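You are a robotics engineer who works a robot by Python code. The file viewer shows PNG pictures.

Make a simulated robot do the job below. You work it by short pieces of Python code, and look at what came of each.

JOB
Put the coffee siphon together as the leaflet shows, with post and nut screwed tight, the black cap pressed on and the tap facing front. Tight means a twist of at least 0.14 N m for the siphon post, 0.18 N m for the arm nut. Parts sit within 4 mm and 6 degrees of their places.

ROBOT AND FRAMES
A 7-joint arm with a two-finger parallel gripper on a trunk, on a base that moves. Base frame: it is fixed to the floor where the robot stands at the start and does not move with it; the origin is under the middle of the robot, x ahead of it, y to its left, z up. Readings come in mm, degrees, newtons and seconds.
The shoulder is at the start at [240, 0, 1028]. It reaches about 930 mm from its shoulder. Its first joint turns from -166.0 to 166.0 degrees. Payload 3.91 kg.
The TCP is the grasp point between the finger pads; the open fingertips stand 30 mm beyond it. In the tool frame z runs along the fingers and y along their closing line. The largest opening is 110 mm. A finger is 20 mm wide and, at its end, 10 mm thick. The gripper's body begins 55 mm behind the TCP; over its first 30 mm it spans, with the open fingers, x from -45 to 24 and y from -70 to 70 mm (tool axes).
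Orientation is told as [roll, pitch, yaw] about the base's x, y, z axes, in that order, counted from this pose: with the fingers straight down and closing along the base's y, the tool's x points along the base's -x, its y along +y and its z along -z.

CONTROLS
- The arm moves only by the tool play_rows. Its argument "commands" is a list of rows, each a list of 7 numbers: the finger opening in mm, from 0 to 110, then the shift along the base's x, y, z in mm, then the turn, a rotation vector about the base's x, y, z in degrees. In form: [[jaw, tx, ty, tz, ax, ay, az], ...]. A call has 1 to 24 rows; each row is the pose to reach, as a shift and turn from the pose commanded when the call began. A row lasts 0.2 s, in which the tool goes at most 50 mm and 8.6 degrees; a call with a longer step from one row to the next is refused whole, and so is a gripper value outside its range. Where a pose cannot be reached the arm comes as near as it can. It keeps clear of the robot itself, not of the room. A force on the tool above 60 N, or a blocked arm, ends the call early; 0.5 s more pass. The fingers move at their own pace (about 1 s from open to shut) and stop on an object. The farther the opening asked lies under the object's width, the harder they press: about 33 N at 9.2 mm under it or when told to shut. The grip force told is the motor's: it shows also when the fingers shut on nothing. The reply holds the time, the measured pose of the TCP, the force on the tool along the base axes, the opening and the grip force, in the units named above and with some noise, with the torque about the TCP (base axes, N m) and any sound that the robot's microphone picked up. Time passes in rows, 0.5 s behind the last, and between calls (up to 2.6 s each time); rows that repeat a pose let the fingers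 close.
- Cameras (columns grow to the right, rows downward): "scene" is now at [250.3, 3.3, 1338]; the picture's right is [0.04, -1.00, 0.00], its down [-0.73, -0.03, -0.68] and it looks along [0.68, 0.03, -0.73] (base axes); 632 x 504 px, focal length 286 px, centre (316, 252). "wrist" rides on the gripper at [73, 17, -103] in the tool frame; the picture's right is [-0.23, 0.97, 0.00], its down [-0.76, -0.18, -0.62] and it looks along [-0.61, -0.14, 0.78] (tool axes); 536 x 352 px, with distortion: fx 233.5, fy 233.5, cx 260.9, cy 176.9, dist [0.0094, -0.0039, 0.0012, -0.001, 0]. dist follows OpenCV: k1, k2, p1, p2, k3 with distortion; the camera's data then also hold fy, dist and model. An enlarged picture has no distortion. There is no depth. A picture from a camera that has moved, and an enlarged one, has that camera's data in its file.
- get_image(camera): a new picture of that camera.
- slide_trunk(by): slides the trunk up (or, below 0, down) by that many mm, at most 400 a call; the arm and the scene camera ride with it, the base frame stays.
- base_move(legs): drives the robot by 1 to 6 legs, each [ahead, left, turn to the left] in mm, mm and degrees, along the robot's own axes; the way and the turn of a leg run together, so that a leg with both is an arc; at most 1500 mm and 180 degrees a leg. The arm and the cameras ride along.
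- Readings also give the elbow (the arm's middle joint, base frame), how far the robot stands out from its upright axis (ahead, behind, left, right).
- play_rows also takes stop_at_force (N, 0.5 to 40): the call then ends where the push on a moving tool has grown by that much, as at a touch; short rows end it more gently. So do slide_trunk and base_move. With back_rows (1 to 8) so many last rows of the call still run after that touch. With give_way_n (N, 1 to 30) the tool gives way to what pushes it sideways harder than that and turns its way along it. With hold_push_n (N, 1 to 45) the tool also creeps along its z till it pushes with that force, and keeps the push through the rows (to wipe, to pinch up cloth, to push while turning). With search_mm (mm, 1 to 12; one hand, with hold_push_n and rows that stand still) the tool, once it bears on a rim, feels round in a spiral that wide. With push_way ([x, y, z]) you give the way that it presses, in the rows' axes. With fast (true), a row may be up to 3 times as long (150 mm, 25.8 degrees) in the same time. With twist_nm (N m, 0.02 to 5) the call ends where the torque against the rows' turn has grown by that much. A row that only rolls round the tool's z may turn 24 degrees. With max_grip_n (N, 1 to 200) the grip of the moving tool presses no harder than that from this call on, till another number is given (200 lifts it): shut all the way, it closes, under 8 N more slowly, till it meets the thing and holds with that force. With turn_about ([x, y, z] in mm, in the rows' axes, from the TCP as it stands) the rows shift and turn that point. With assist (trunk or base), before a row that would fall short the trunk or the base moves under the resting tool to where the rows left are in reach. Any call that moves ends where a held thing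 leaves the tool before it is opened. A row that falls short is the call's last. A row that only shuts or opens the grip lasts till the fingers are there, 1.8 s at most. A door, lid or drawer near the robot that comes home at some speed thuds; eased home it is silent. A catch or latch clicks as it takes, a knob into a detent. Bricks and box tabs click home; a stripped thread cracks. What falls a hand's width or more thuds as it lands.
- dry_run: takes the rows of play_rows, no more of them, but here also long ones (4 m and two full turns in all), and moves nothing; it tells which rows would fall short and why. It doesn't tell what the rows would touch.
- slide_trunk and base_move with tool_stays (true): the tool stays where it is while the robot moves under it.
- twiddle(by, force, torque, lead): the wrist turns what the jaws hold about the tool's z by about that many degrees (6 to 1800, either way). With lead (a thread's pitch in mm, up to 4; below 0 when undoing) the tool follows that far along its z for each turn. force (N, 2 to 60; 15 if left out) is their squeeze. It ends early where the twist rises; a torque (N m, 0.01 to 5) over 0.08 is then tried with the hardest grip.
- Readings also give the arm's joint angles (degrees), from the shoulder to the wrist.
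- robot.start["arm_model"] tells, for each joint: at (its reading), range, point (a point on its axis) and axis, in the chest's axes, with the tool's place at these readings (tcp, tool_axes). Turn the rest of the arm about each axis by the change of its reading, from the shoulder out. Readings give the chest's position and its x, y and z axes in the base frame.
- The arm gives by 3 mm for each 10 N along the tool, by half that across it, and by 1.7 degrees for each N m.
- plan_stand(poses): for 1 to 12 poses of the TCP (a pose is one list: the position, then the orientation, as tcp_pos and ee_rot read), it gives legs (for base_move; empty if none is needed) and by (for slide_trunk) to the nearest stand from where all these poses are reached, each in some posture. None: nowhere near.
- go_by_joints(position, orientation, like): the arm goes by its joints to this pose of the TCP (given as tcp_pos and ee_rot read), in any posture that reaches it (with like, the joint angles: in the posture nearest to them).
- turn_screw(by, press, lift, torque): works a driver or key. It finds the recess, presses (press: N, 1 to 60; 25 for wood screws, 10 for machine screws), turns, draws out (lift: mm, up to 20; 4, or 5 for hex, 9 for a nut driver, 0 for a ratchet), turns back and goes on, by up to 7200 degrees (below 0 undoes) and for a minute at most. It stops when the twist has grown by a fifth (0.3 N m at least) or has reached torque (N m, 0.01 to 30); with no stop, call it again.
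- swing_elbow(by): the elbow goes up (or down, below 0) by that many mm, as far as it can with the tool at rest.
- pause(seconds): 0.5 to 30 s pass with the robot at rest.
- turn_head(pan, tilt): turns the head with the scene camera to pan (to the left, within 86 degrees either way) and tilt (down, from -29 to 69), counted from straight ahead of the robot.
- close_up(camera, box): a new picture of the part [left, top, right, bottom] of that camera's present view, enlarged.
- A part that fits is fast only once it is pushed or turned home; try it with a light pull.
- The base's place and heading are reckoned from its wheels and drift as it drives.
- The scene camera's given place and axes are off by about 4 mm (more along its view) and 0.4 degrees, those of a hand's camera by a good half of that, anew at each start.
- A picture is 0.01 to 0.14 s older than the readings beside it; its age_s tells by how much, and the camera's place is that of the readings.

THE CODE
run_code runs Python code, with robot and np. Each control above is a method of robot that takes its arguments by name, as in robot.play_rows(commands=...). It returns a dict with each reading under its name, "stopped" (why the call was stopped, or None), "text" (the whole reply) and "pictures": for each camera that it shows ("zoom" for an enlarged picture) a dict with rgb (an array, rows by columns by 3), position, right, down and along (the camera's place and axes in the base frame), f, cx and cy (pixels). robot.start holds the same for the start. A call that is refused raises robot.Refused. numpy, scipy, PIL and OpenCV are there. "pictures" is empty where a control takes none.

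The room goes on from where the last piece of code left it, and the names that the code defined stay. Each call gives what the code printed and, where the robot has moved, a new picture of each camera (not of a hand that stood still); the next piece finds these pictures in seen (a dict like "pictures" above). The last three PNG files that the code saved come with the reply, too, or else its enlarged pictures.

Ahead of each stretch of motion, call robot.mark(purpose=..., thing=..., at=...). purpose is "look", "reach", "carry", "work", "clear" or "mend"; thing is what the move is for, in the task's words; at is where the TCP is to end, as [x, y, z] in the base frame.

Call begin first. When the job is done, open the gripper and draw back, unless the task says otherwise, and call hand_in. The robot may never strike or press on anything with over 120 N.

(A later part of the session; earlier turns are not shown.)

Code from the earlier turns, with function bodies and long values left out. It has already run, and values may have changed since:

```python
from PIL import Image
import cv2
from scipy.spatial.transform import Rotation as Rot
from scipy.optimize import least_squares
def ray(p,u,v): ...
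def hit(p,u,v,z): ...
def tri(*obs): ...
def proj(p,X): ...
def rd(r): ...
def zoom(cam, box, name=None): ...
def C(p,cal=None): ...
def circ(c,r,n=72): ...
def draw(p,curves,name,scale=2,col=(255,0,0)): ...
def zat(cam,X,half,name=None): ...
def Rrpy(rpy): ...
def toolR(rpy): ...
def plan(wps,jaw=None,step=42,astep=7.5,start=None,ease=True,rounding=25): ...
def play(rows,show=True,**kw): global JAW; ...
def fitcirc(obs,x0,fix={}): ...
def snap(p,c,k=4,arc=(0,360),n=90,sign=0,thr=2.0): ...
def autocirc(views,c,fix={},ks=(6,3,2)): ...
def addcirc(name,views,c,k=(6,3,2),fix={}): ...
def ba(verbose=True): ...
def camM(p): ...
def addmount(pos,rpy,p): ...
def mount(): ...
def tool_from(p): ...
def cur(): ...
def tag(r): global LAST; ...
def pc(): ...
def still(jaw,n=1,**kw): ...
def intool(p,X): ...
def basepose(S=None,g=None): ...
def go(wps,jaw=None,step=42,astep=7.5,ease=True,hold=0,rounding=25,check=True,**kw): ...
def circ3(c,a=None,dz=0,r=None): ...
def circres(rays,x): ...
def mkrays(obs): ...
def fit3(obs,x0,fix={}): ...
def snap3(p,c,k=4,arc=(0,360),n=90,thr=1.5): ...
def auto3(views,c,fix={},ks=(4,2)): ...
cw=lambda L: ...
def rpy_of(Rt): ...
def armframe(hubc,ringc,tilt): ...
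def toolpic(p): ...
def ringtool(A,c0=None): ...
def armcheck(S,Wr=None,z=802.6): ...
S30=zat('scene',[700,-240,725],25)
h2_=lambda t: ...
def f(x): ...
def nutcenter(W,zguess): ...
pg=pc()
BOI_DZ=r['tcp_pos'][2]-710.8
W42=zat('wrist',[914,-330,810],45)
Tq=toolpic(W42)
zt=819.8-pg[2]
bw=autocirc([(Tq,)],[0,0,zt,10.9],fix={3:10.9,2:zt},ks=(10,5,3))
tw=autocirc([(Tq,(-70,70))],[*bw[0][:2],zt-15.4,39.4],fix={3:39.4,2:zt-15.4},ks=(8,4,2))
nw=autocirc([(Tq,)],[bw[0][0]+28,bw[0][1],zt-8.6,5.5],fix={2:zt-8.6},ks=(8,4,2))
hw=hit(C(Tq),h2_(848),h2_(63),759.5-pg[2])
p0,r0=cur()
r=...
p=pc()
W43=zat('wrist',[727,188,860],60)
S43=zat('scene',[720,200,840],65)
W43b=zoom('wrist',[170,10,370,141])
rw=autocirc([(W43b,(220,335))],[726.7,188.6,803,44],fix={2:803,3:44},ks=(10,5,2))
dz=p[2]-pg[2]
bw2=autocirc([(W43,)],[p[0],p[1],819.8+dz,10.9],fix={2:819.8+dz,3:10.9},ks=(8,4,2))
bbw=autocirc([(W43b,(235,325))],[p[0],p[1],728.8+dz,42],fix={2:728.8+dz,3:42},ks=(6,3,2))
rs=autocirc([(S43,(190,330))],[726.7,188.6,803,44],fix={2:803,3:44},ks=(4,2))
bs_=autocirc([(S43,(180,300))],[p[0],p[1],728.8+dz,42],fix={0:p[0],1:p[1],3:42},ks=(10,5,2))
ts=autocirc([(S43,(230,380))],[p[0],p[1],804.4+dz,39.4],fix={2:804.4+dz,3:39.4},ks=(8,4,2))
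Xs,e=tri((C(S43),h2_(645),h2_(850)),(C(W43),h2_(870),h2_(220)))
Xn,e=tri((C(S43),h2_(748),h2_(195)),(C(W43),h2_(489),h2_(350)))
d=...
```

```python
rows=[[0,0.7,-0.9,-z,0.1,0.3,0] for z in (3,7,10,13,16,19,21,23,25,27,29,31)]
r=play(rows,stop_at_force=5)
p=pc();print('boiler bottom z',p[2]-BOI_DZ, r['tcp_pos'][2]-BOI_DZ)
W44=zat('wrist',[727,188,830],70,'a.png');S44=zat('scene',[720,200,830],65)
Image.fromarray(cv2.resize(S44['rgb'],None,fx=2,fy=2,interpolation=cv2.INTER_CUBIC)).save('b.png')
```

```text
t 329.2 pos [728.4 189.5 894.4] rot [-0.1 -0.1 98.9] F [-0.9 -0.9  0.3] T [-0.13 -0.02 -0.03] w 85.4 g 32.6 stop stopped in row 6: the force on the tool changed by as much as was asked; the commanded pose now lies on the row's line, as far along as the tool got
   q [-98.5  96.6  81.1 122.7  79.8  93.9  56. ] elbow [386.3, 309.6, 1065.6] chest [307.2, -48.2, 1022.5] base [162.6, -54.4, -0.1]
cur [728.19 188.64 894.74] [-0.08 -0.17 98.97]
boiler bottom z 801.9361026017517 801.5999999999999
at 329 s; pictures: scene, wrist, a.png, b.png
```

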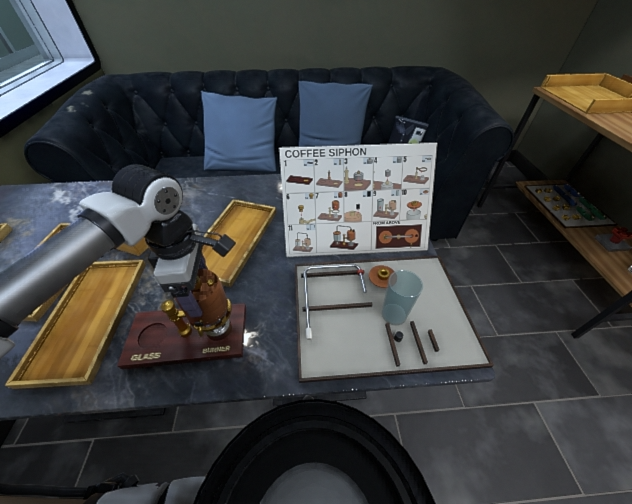

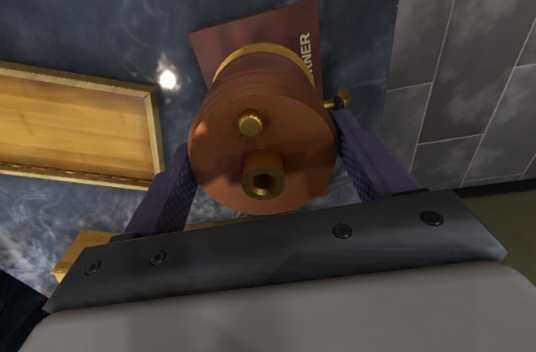

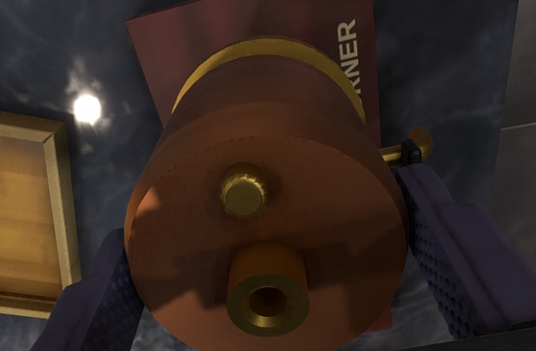

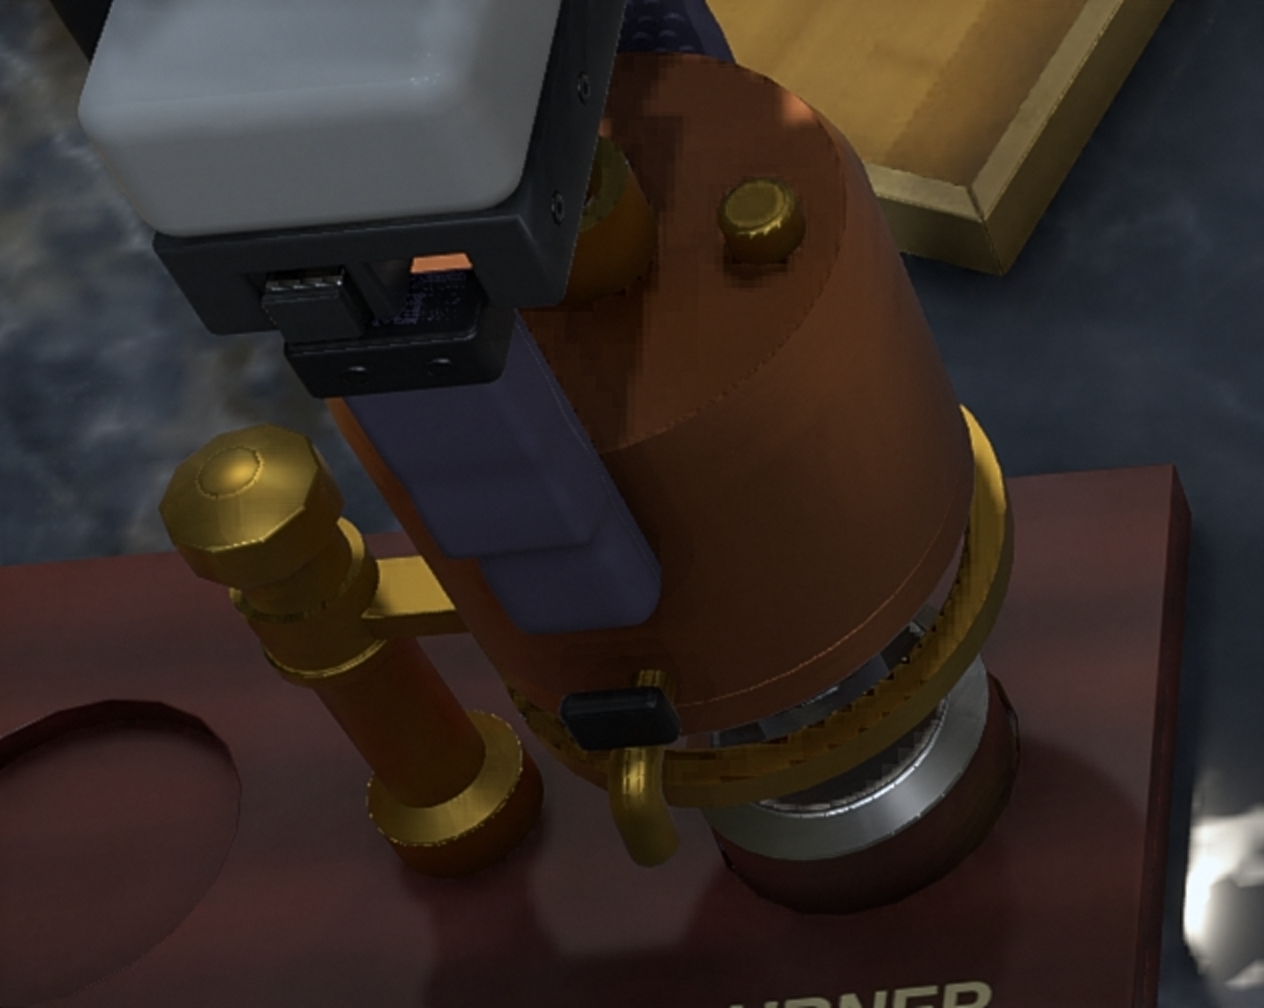

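```python
W44b=zoom('wrist',[170,10,370,141])
rw=autocirc([(W44b,(235,325))],[726.7,188.2,803,44],fix={2:803,3:44},ks=(10,5,2));print('ring wrist',rw)
dz=p[2]-pg[2]-1.5
bw2=autocirc([(W44,)],[p[0],p[1],819.8+dz,11],fix={2:819.8+dz,3:11},ks=(8,4,2));print('boss wrist',bw2)
tw2=autocirc([(W44,)],[p[0],p[1],804.4+dz,40],fix={3:40},ks=(6,4,2));print('top wrist',tw2)
rs=autocirc([(S44,(190,330))],[726.7,188.6,803,44],fix={2:803,3:44},ks=(4,2));print('ring scene',rs)
ts=autocirc([(S44,(230,380))],[p[0],p[1],tw2[0][2],40],fix={2:tw2[0][2],3:40},ks=(8,4,2));print('top scene',ts)
tb=autocirc([(S44,(230,380)),(W44,)],[p[0],p[1],tw2[0][2],40],ks=(4,2));print('top both',tb)
t3=auto3([(S44,(230,380)),(W44,)],[*tb[0],0,0],ks=(4,2));print('top both tilt',t3)
draw(W44b,[circ(c[0][:3],c[0][3]) for c in(rw,tw2)]+[circ([*tw2[0][:2],tw2[0][2]-73],42.7)],'a.png')
draw(S44,[circ(c[0][:3],c[0][3]) for c in(rs,ts)]+[circ([*ts[0][:2],ts[0][2]-73],42.7),circ([*rs[0][:2],803],36.5)],'b.png')
Sz=zat('scene',[715,175,810],20);q=dict(Sz);q['rgb']=np.clip((Sz['rgb']/255.)**0.6*330,0,255).astype(np.uint8);draw(q,[],'c.png')
```

```text
ring wrist (array([726.84, 187.88, 803.  ,  44.  ]), 0.06, [90])
boss wrist (array([727.68, 189.15, 909.54,  11.01]), 0.09, [89])
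top wrist (array([727.82, 188.91, 894.08,  40.  ]), 0.14, [65])
ring scene (array([726.85, 189.04, 803.  ,  44.  ]), 0.16, [77])
top scene (array([726.92, 190.6 , 894.08,  40.  ]), 0.13, [79])
top both (array([727.72, 187.8 , 895.61,  39.37]), 0.19, [23, 64])
top both tilt (array([727.81, 188.26, 895.11,  39.6 ,  -0.44,   0.28]), 0.17, [30, 62])
at 329 s; pictures: a.png, b.png, c.png
```

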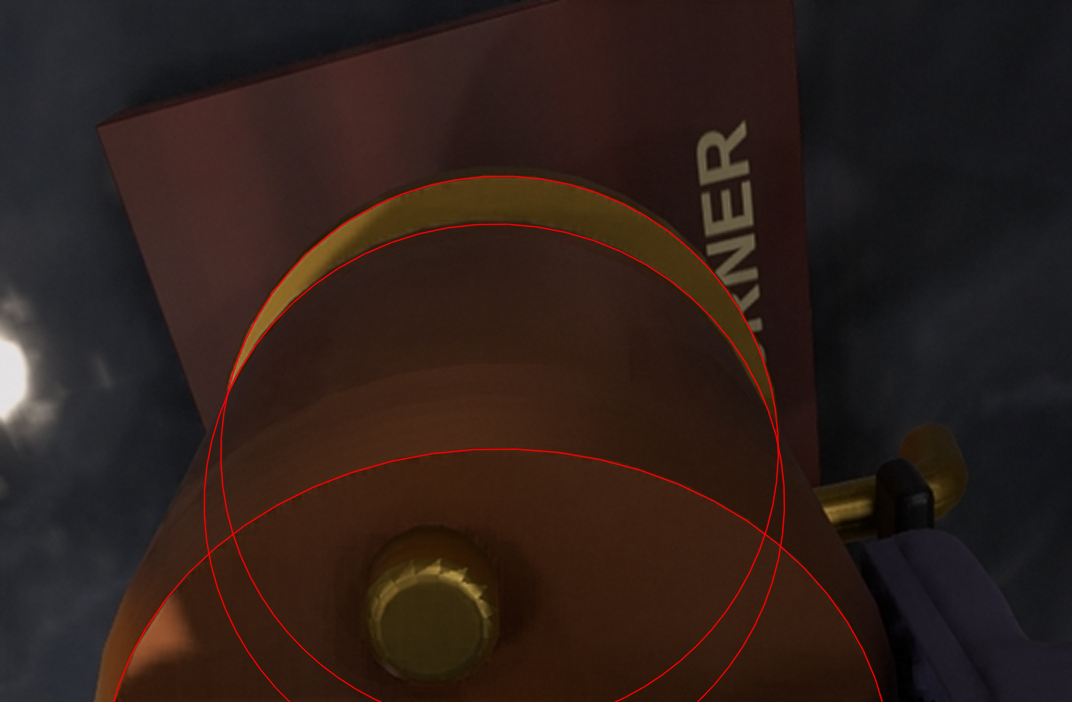

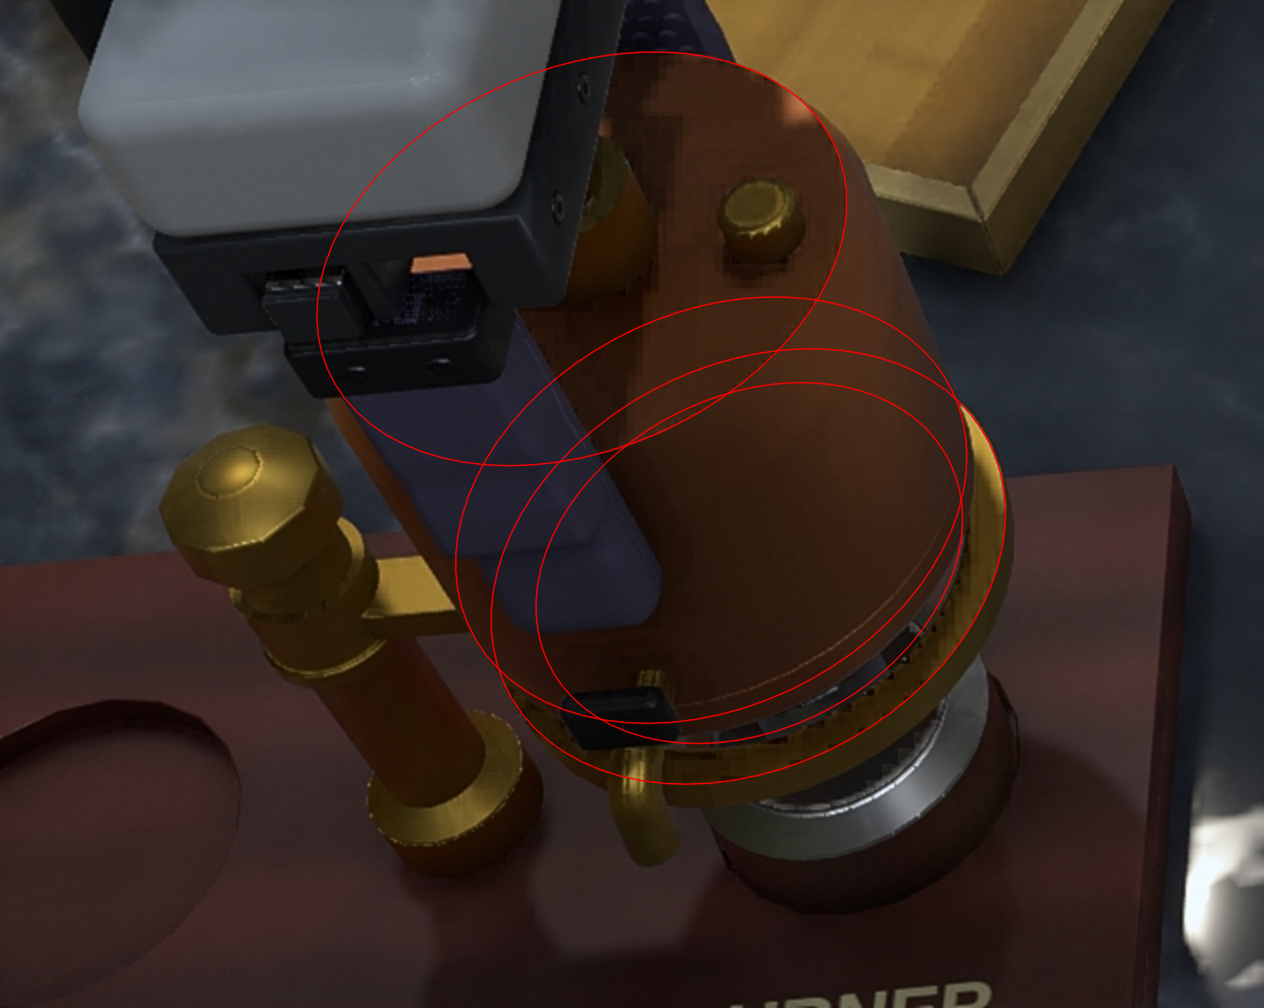

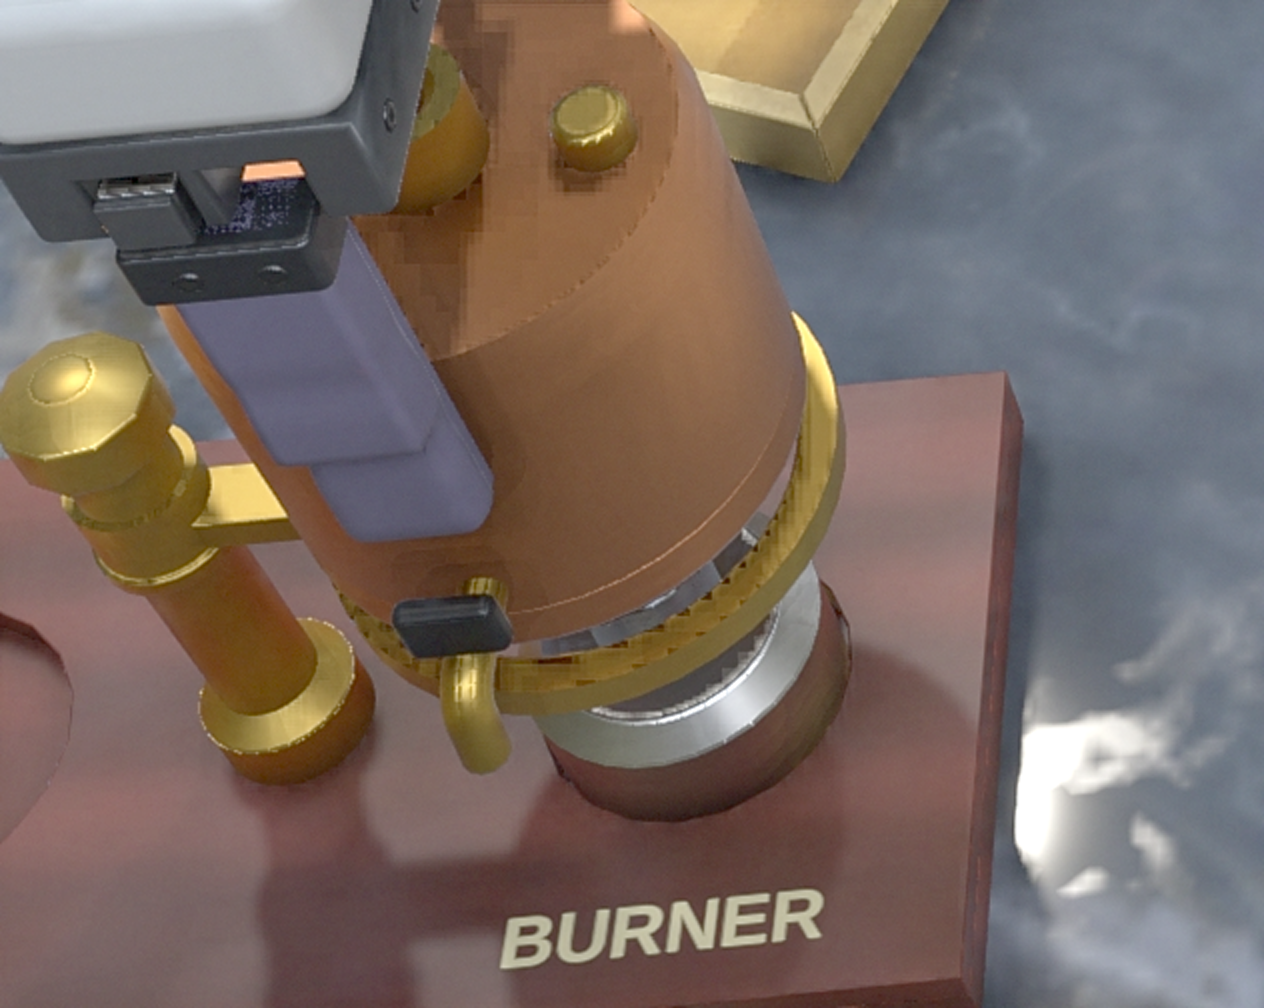

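```python
rows=[[0,-1.3,-1.1,-z,0,0,0] for z in (0,1.5,3,5,7,9,11,13,15,17)]
r=play(rows,stop_at_force=7)
p=pc();print('boiler bottom z',p[2]-BOI_DZ, r['tcp_pos'][2]-BOI_DZ)
W45=zat('wrist',[727,188,830],70,'a.png')
Sz=zat('scene',[715,175,810],20);q=dict(Sz);q['rgb']=np.clip((Sz['rgb']/255.)**0.6*330,0,255).astype(np.uint8);draw(q,[],'c.png')
```

```text
t 331.7 pos [727.1 188.3 883.2] rot [ 0.3  0.1 98.9] F [-0.7 -0.3 -1.5] T [-0.01 -0.04 -0.01] w 85.4 g 32.2 stop stopped in row 10: the force on the tool changed by as much as was asked; the commanded pose now lies on the row's line, as far along as the tool got
   q [-98.5  95.8  82.5 123.2  80.8  93.2  55.9] elbow [389.9, 310.4, 1062.5] chest [307.2, -48.1, 1022.4] base [162.6, -54.4, -0.1]
cur [727.19 188.08 883.28] [ 0.21  0.04 98.86]
boiler bottom z 790.4818941080334 790.4
at 332 s; pictures: scene, wrist, a.png, c.png
```

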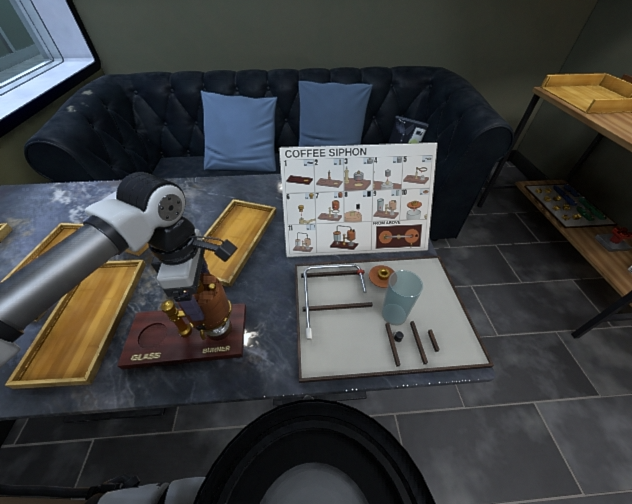

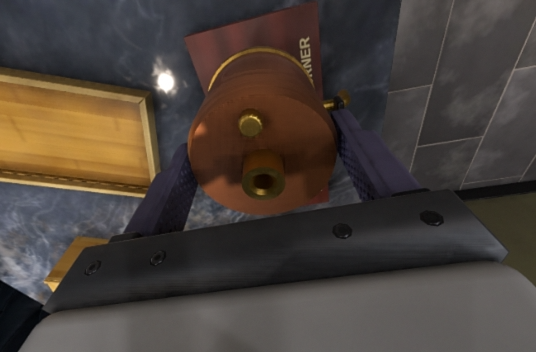

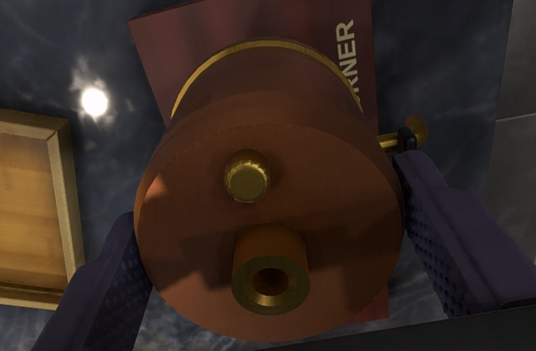

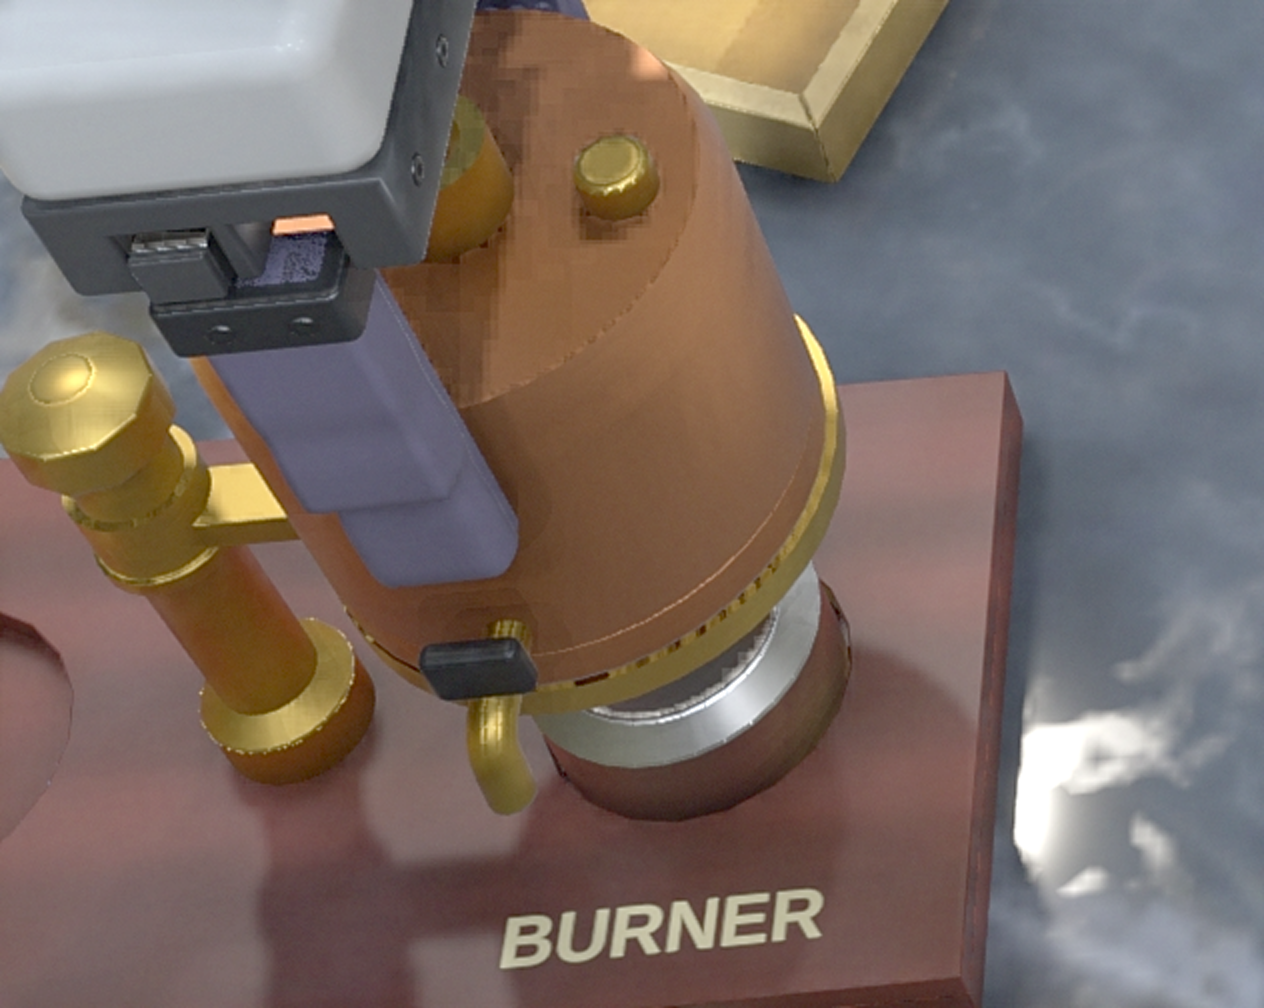

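```python
p0,r0=cur()
robot.mark(purpose='clear',thing='boiler',at=[p0[0],p0[1],950])
r=still(104,1)
W46=zat('wrist',[727,188,885],50)
rpk=[0,-20,6];Rk=toolR(rpk)
Gk=np.array([725.5,-226.4,723.0])-Rk@np.array([4,0,30]);print(Gk)
H=Gk-35*Rk[:,2]
robot.mark(purpose='reach',thing='black cap',at=Gk.tolist())
rows=plan([([p0[0],p0[1],955],[0,0,97]),([735,-40,915],[0,-6,45]),(Gk-100*Rk[:,2]+[10,0,0],rpk),(H,rpk)],jaw=32,step=42,rounding=22)
for w in rows[:3]: w[0]=104
t=robot.dry_run(commands=rows)['text'];print(len(rows),t)
assert 'every row' in t
r=play(rows+[rows[-1]])
p=pc()
W47=zat('wrist',[725.5,-226.4,722],25)
Image.fromarray(cv2.resize(W47['rgb'],None,fx=2,fy=2,interpolation=cv2.INTER_CUBIC)).save('a.png')
S47=zat('scene',[720,200,840],65,'b.png');S47b=zat('scene',[740,-226,800],80,'c.png')
```

```text
t 332.2 pos [727.4 189.  882.7] rot [ 0.1 -0.3 99. ] F [-0.1  0.8  0.2] T [ 0.    0.03 -0.03] w 103.5 g 0.2 stop None
   q [-98.5  96.   82.6 123.2  81.1  93.2  55.8] elbow [386.4, 310.1, 1065.0] chest [307.1, -48.1, 1022.5] base [162.6, -54.3, -0.1]
[ 719.03 -227.08  752.56]
18 every row is in reach
t 336.2 pos [ 707.8 -227.8  785.2] rot [ -0.1 -20.1   6.4] F [0.7 0.2 0.5] T [0.02 0.02 0.01] w 32.3 g 0.1 stop None
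   q [-29.7 100.8 103.1 141.9 111.5  83.4  58.5] elbow [732.4, 96.6, 1081.8] chest [307.1, -48.1, 1022.1] base [162.6, -54.4, -0.1]
cur [ 707.84 -228.06  783.7 ] [ -0.03 -20.17   6.44]
at 336 s; pictures: scene, wrist, a.png, b.png, c.png
```

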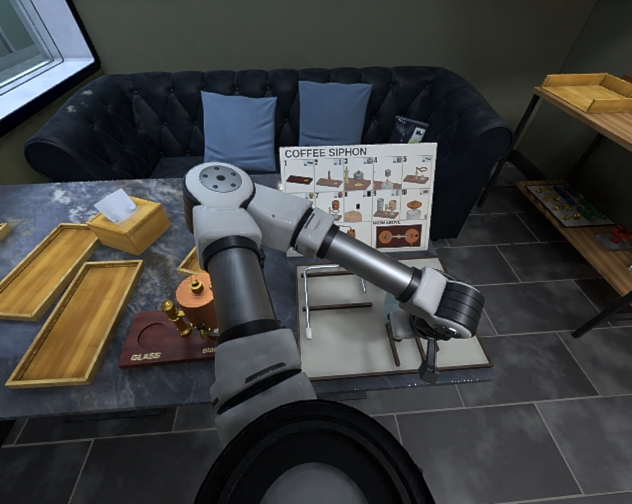

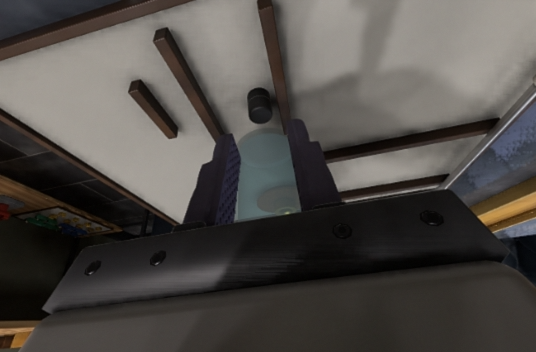

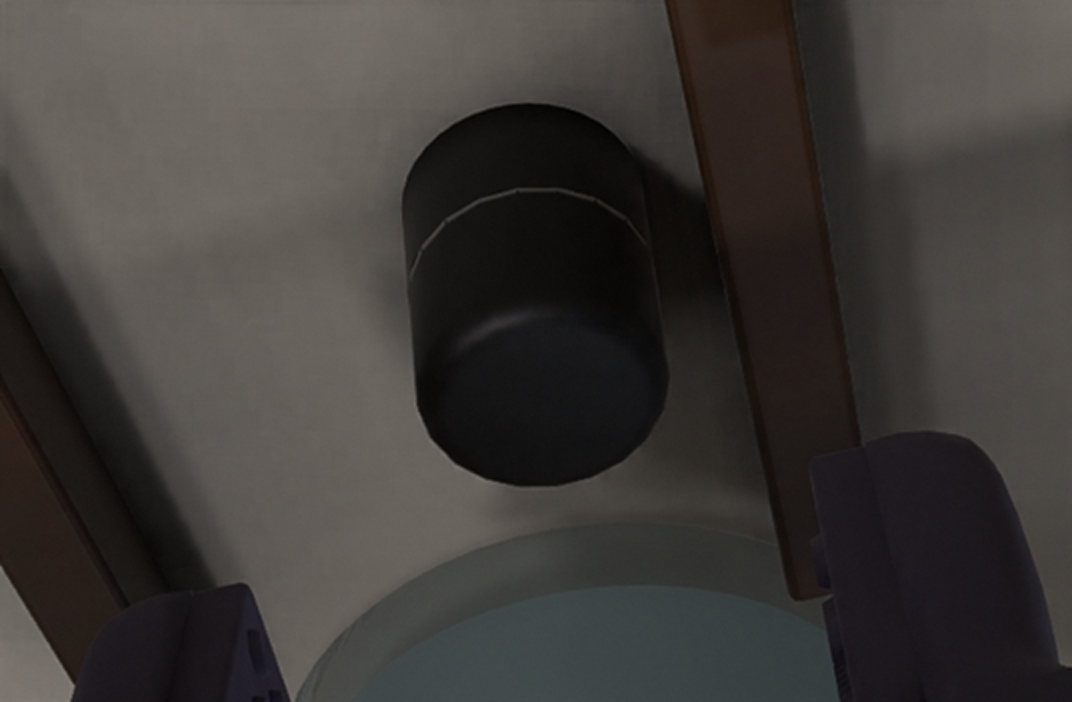

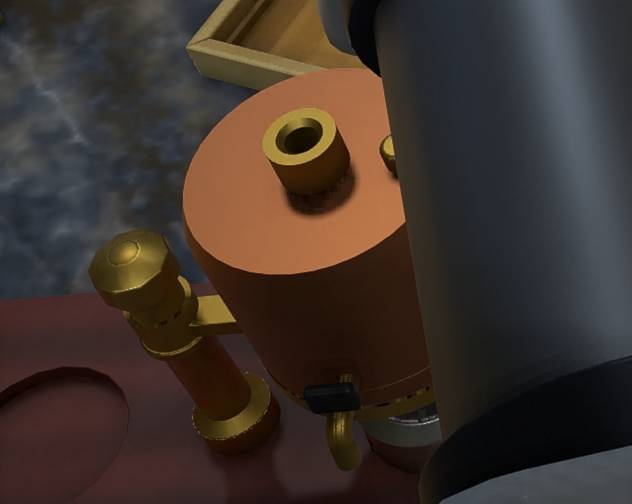

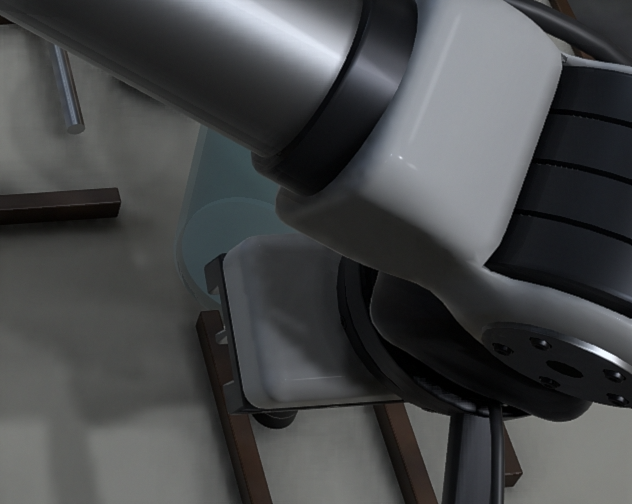

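```python
kbot=autocirc([(W47,(100,260))],[725,-226.4,710.8,9],fix={2:710.8},ks=(16,8,3));print('bottom',kbot)
kbot2=autocirc([(W47,(100,260))],kbot[0],fix={3:9},ks=(3,));print('bottom r9',kbot2)
x,y=kbot[0][:2]
kt=autocirc([(W47,(-80,80))],[x,y,731,9],fix={0:x,1:y,3:kbot[0][3]},ks=(16,8,3));print('top',kt)
kse=autocirc([(W47,(120,240))],[x,y,719,9],fix={0:x,1:y,3:kbot[0][3]},ks=(8,3));print('seam',kse)
# rail height from the scene view of its near end: top and bottom corner
q=C(S30);B=hit(q,h2_(507),h2_(743),710.8)
print('rail top z',min(np.arange(712,726,.1),key=lambda z:np.linalg.norm(proj(q,[B[0],B[1],z])-[h2_(513),h2_(718)])))
q=C(W47);print('rail inner top edge',hit(q,h2_(711),h2_(200),718.8),hit(q,h2_(790),h2_(597),718.8),'outer',hit(q,h2_(822),h2_(200),718.8))
draw(W47,[circ(c[0][:3],c[0][3]) for c in(kbot,kt,kse)],'a.png')
```

```text
bottom (array([ 721.88, -226.18,  710.8 ,    8.85]), 0.02, [82])
bottom r9 (array([ 723.93, -226.23,  708.35,    9.  ]), 0.02, [83])
top (array([ 721.88, -226.18,  730.03,    8.84]), 0.12, [90])
seam (array([ 721.88, -226.18,  719.9 ,    8.85]), 0.19, [90])
rail top z 720.900000000002
rail inner top edge [ 716.96 -212.96  718.8 ] [ 759.38 -208.31  718.8 ] outer [ 718.3  -205.22  718.8 ]
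at 336 s; pictures: a.png
```

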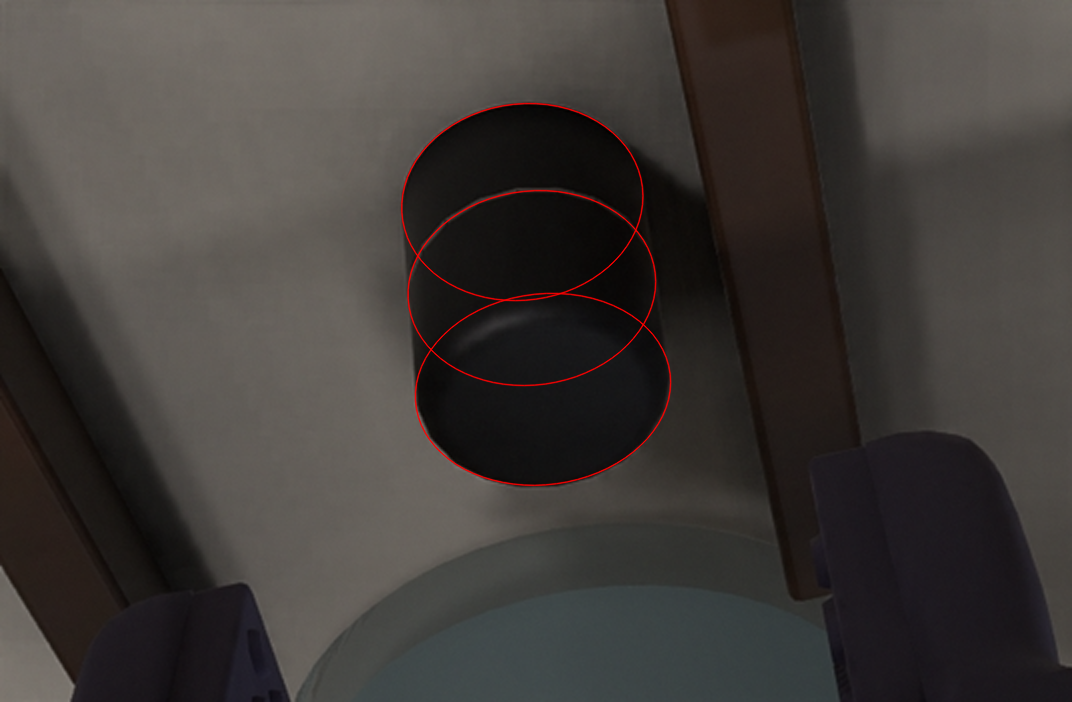

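```python
rpk=[0,-20,6];Rk=toolR(rpk)
Gk=np.array([723.1,-226.2,721.9])-Rk@np.array([4,0,30]);print(Gk)
r=go([(Gk-14*Rk[:,2],rpk),(Gk,rpk)],jaw=29,step=11,rounding=4,stop_at_force=3)
p=pc()
W48=zat('wrist',[724,-226.4,722],25)
Image.fromarray(cv2.resize(W48['rgb'],None,fx=2,fy=2,interpolation=cv2.INTER_CUBIC)).save('a.png')
kbot=autocirc([(W48,(100,260))],[724,-226.4,710.5,8.95],fix={3:8.95},ks=(24,12,4,2));print('bottom',kbot,intool(W48,kbot[0][:3]))
```

```text
[ 716.63 -226.88  751.46]
t 338.1 pos [ 716.7 -227.7  753.6] rot [  0.  -20.1   5.9] F [-0.5 -0.9  0.3] T [-0.02 -0.01 -0.01] w 29.5 g 0.1 stop None
   q [-28.9  98.5 108.6 139.8 116.9  81.3  58.9] elbow [735.3, 94.6, 1065.6] chest [307.1, -48.2, 1022.1] base [162.6, -54.4, -0.1]
cur [ 716.8  -229.02  751.62] [ -0.18 -20.08   5.95]
bottom (array([ 714.43, -226.38,  718.89,    8.95]), 0.11, [68]) [13.19  2.96 30.02]
at 338 s; pictures: scene, wrist, a.png
```

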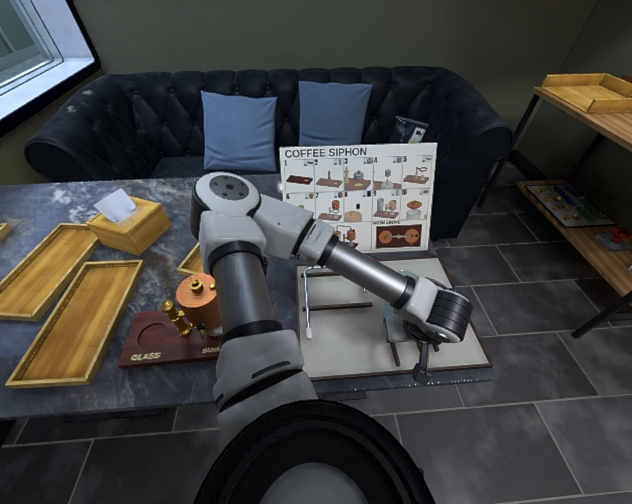

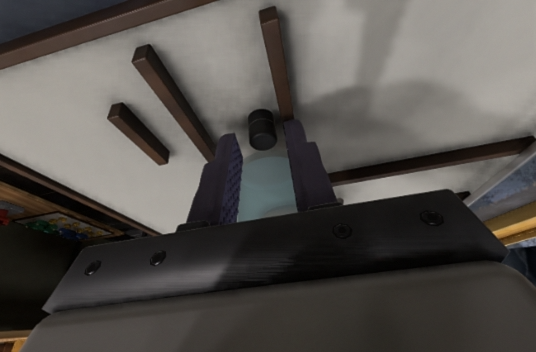

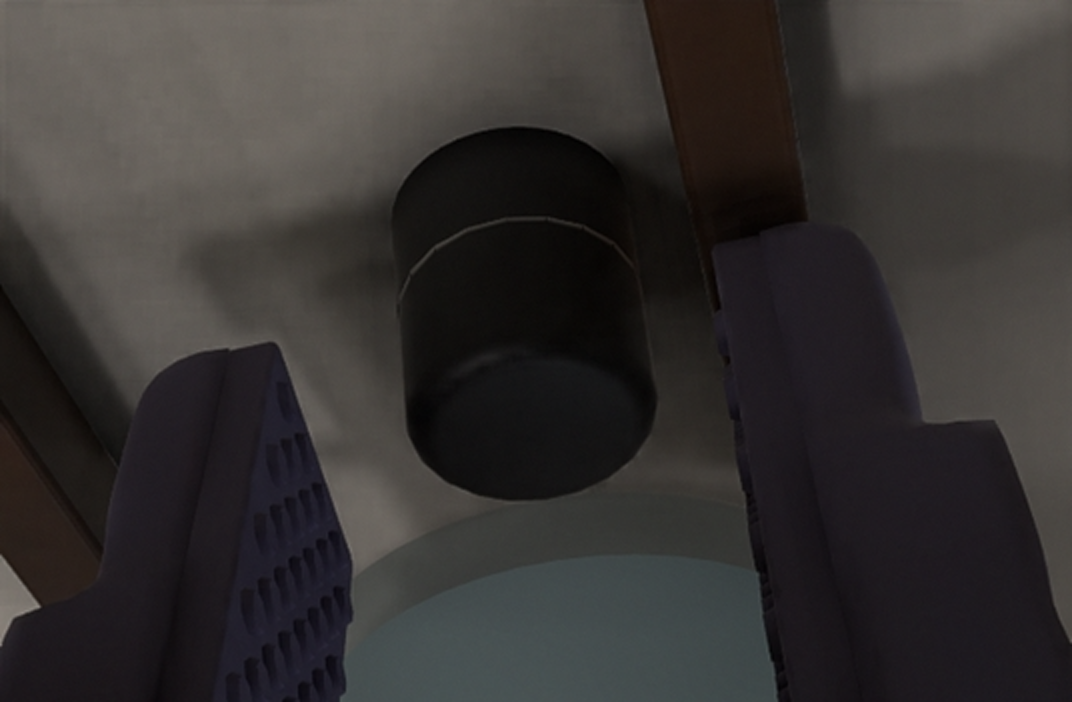

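```python
def capfit(W,sets,x0,tilt=False):
    R_=[(mkrays([(W,[(h2_(u),h2_(v)) for u,v in pts])]),dz,r_) for pts,dz,r_ in sets]
    def f(x):
        t=x[3:5] if tilt else [0,0];n=Rot.from_rotvec(np.radians([t[0],t[1],0])).apply([0,0,1])
        return np.concatenate([circres(rays,np.r_[x[:3]+dz*n,r_,t]) for rays,dz,r_ in R_])
    s=least_squares(f,np.r_[x0,[0,0]] if tilt else x0);return s.x,np.abs(s.fun).mean()
c,e=capfit(W48,[([(395,205),(440,148),(520,127),(590,148),(622,185)],0,8.95),([(402,295),(440,245),(530,218),(600,238),(634,272)],9.1,8.95),([(408,430),(450,482),(530,500),(610,480),(656,410)],19.3,8.9)],[724,-226.4,710]);print(c,e)
for dz in(0,9.1,19.3): print(intool(W48,c+[0,0,dz]))
draw(W48,[circ(c+[0,0,dz],8.95) for dz in(0,9.1,19.3)],'a.png')
```

```text
[ 722.94 -227.18  709.85] 0.1362720998517694
[ 8.42  1.32 41.4 ]
[ 5.3   1.29 32.85]
[ 1.8   1.26 23.27]
at 338 s; pictures: a.png
```

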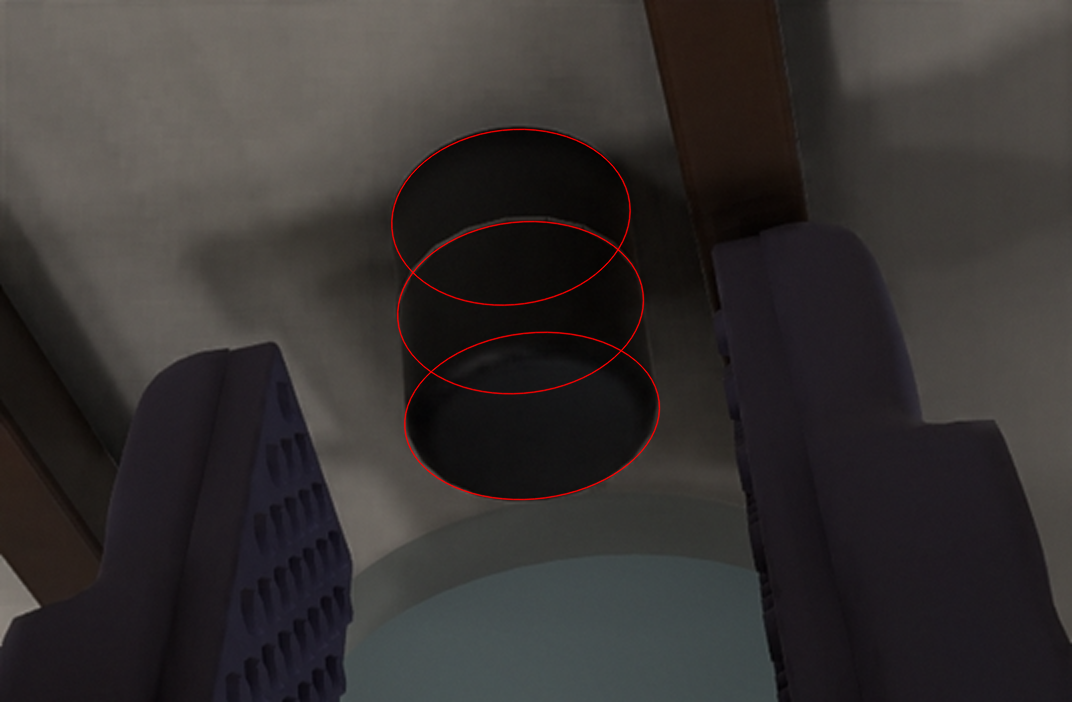

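```python
r=play([[29,-0.1,1.2,-0.5,0,0,0],[0,-0.1,1.2,-0.5,0,0,0],[0,-0.1,1.2,-0.5,0,0,0]])
pg=pc()
KB=[225,95,305,160]
K0=zoom('wrist',KB)
robot.mark(purpose='carry',thing='black cap',at=[731,153,930])
r=play([[0,-0.34*z,0,z,0,0,0] for z in (1.5,4,9,16,24,28)])
K1=zoom('wrist',KB)
Image.fromarray(cv2.resize(K0['rgb'],None,fx=2,fy=2,interpolation=cv2.INTER_CUBIC)).save('a.png')
Image.fromarray(cv2.resize(K1['rgb'],None,fx=2,fy=2,interpolation=cv2.INTER_CUBIC)).save('b.png')
```

```text
t 339.2 pos [ 716.9 -226.9  751.8] rot [  0.  -20.1   5.9] F [0.  0.8 0.5] T [-0.01  0.01  0.01] w 15.9 g 33.4 stop None
   q [-29.2  98.5 108.8 140.  117.2  81.1  59. ] elbow [736.3, 95.1, 1064.6] chest [307.1, -48.2, 1022.1] base [162.6, -54.4, -0.1]
cur [ 716.51 -226.58  753.1 ] [ -0.13 -20.09   5.98]
t 340.7 pos [ 706.8 -226.7  781.5] rot [  0.  -20.1   5.9] F [ 0.8  0.5 -0.5] T [0.   0.02 0.01] w 15.9 g 33.3 stop None
   q [-30.1 101.  104.1 142.4 112.4  82.6  58.6] elbow [732.5, 101.3, 1079.1] chest [307.1, -48.2, 1022.1] base [162.6, -54.4, -0.1]
at 341 s; pictures: scene, wrist, a.png, b.png
```

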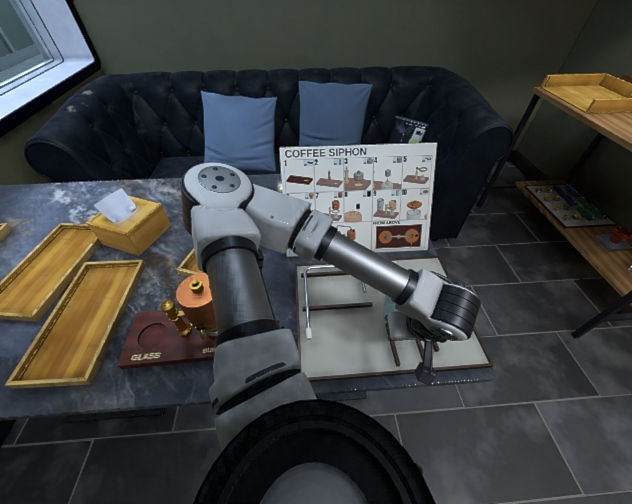

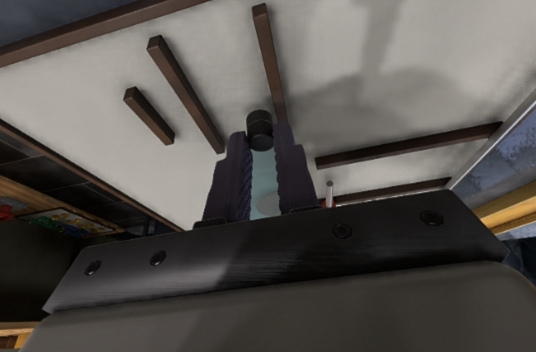

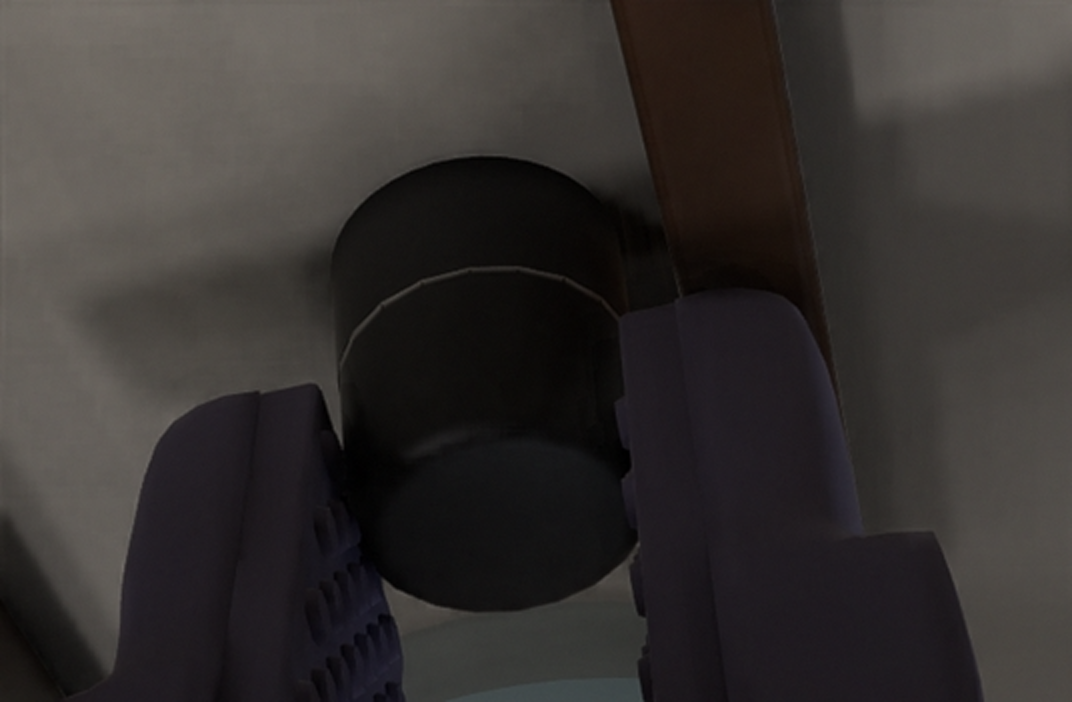

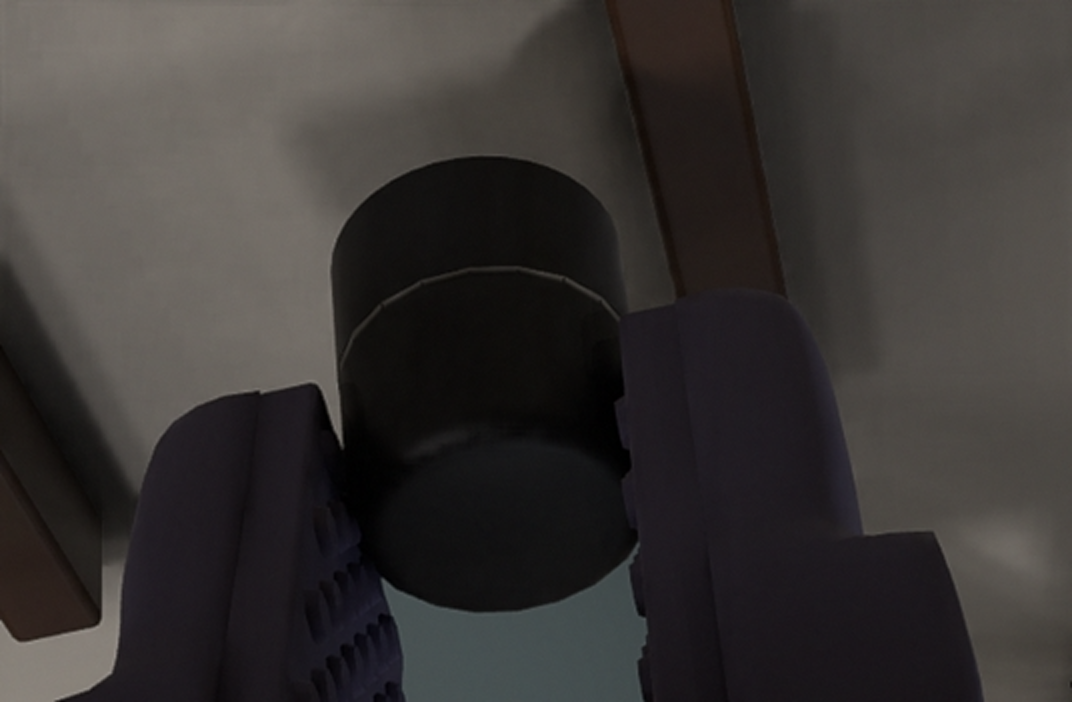

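```python
ksets=[([(334,250),(375,194),(430,164),(485,156),(545,168),(595,198),(617,240)],0,8.95),([(343,360),(382,305),(430,279),(500,267),(565,279),(612,308)],9.1,8.95),([(385,580),(440,605),(500,611),(570,598),(620,563)],19.3,8.9)]
c,e=capfit(K1,ksets,[713,-226.4,739],tilt=True);print(c,e)
c,e=capfit(K1,ksets,[713,-226.4,739]);print(c,e)
KT=intool(K1,c);print('cap bottom in tool',KT)
# boiler as it stands
b1=autocirc([(W46,)],[727,188.3,897.6,11],fix={3:11},ks=(8,4,2));print('boss',b1)
t1=autocirc([(W46,)],[727,188.3,882.3,39.8],fix={2:882.4},ks=(8,4,2));print('top',t1)
t2=autocirc([(S47,(20,230))],[727,189,882.3,39.8],fix={2:882.4,3:t1[0][3]},ks=(8,4,2));print('top scene',t2)
b2=autocirc([(S47,)],[727,189,897.6,11],fix={2:897.6},ks=(8,4,2));print('boss scene',b2)
n1=autocirc([(W46,)],[731,160.6,889.6,5],fix={2:889.8},ks=(8,4,2));print('nipple',n1)
draw(W46,[circ(c_[0][:3],c_[0][3]) for c_ in(b1,t1,n1)]+[circ([*n1[0][:2],882.4],6)],'a.png')
```

```text
[ 713.21 -225.48  741.8    -0.78   -1.62] 0.05882247001894789
[ 713.03 -225.38  741.67] 0.10062528733206155
cap bottom in tool [ 8.83  0.51 39.68]
boss (array([725.91, 188.01, 898.49,  11.  ]), 0.07, [87])
top (array([726.05, 188.13, 882.4 ,  40.14]), 0.12, [77])
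top scene (array([725.66, 189.33, 882.4 ,  40.13]), 0.11, [90])
boss scene (array([726.11, 189.95, 897.6 ,  11.03]), 0.08, [90])
nipple (array([729.81, 159.89, 889.8 ,   5.06]), 0.15, [84])
at 341 s; pictures: a.png
```

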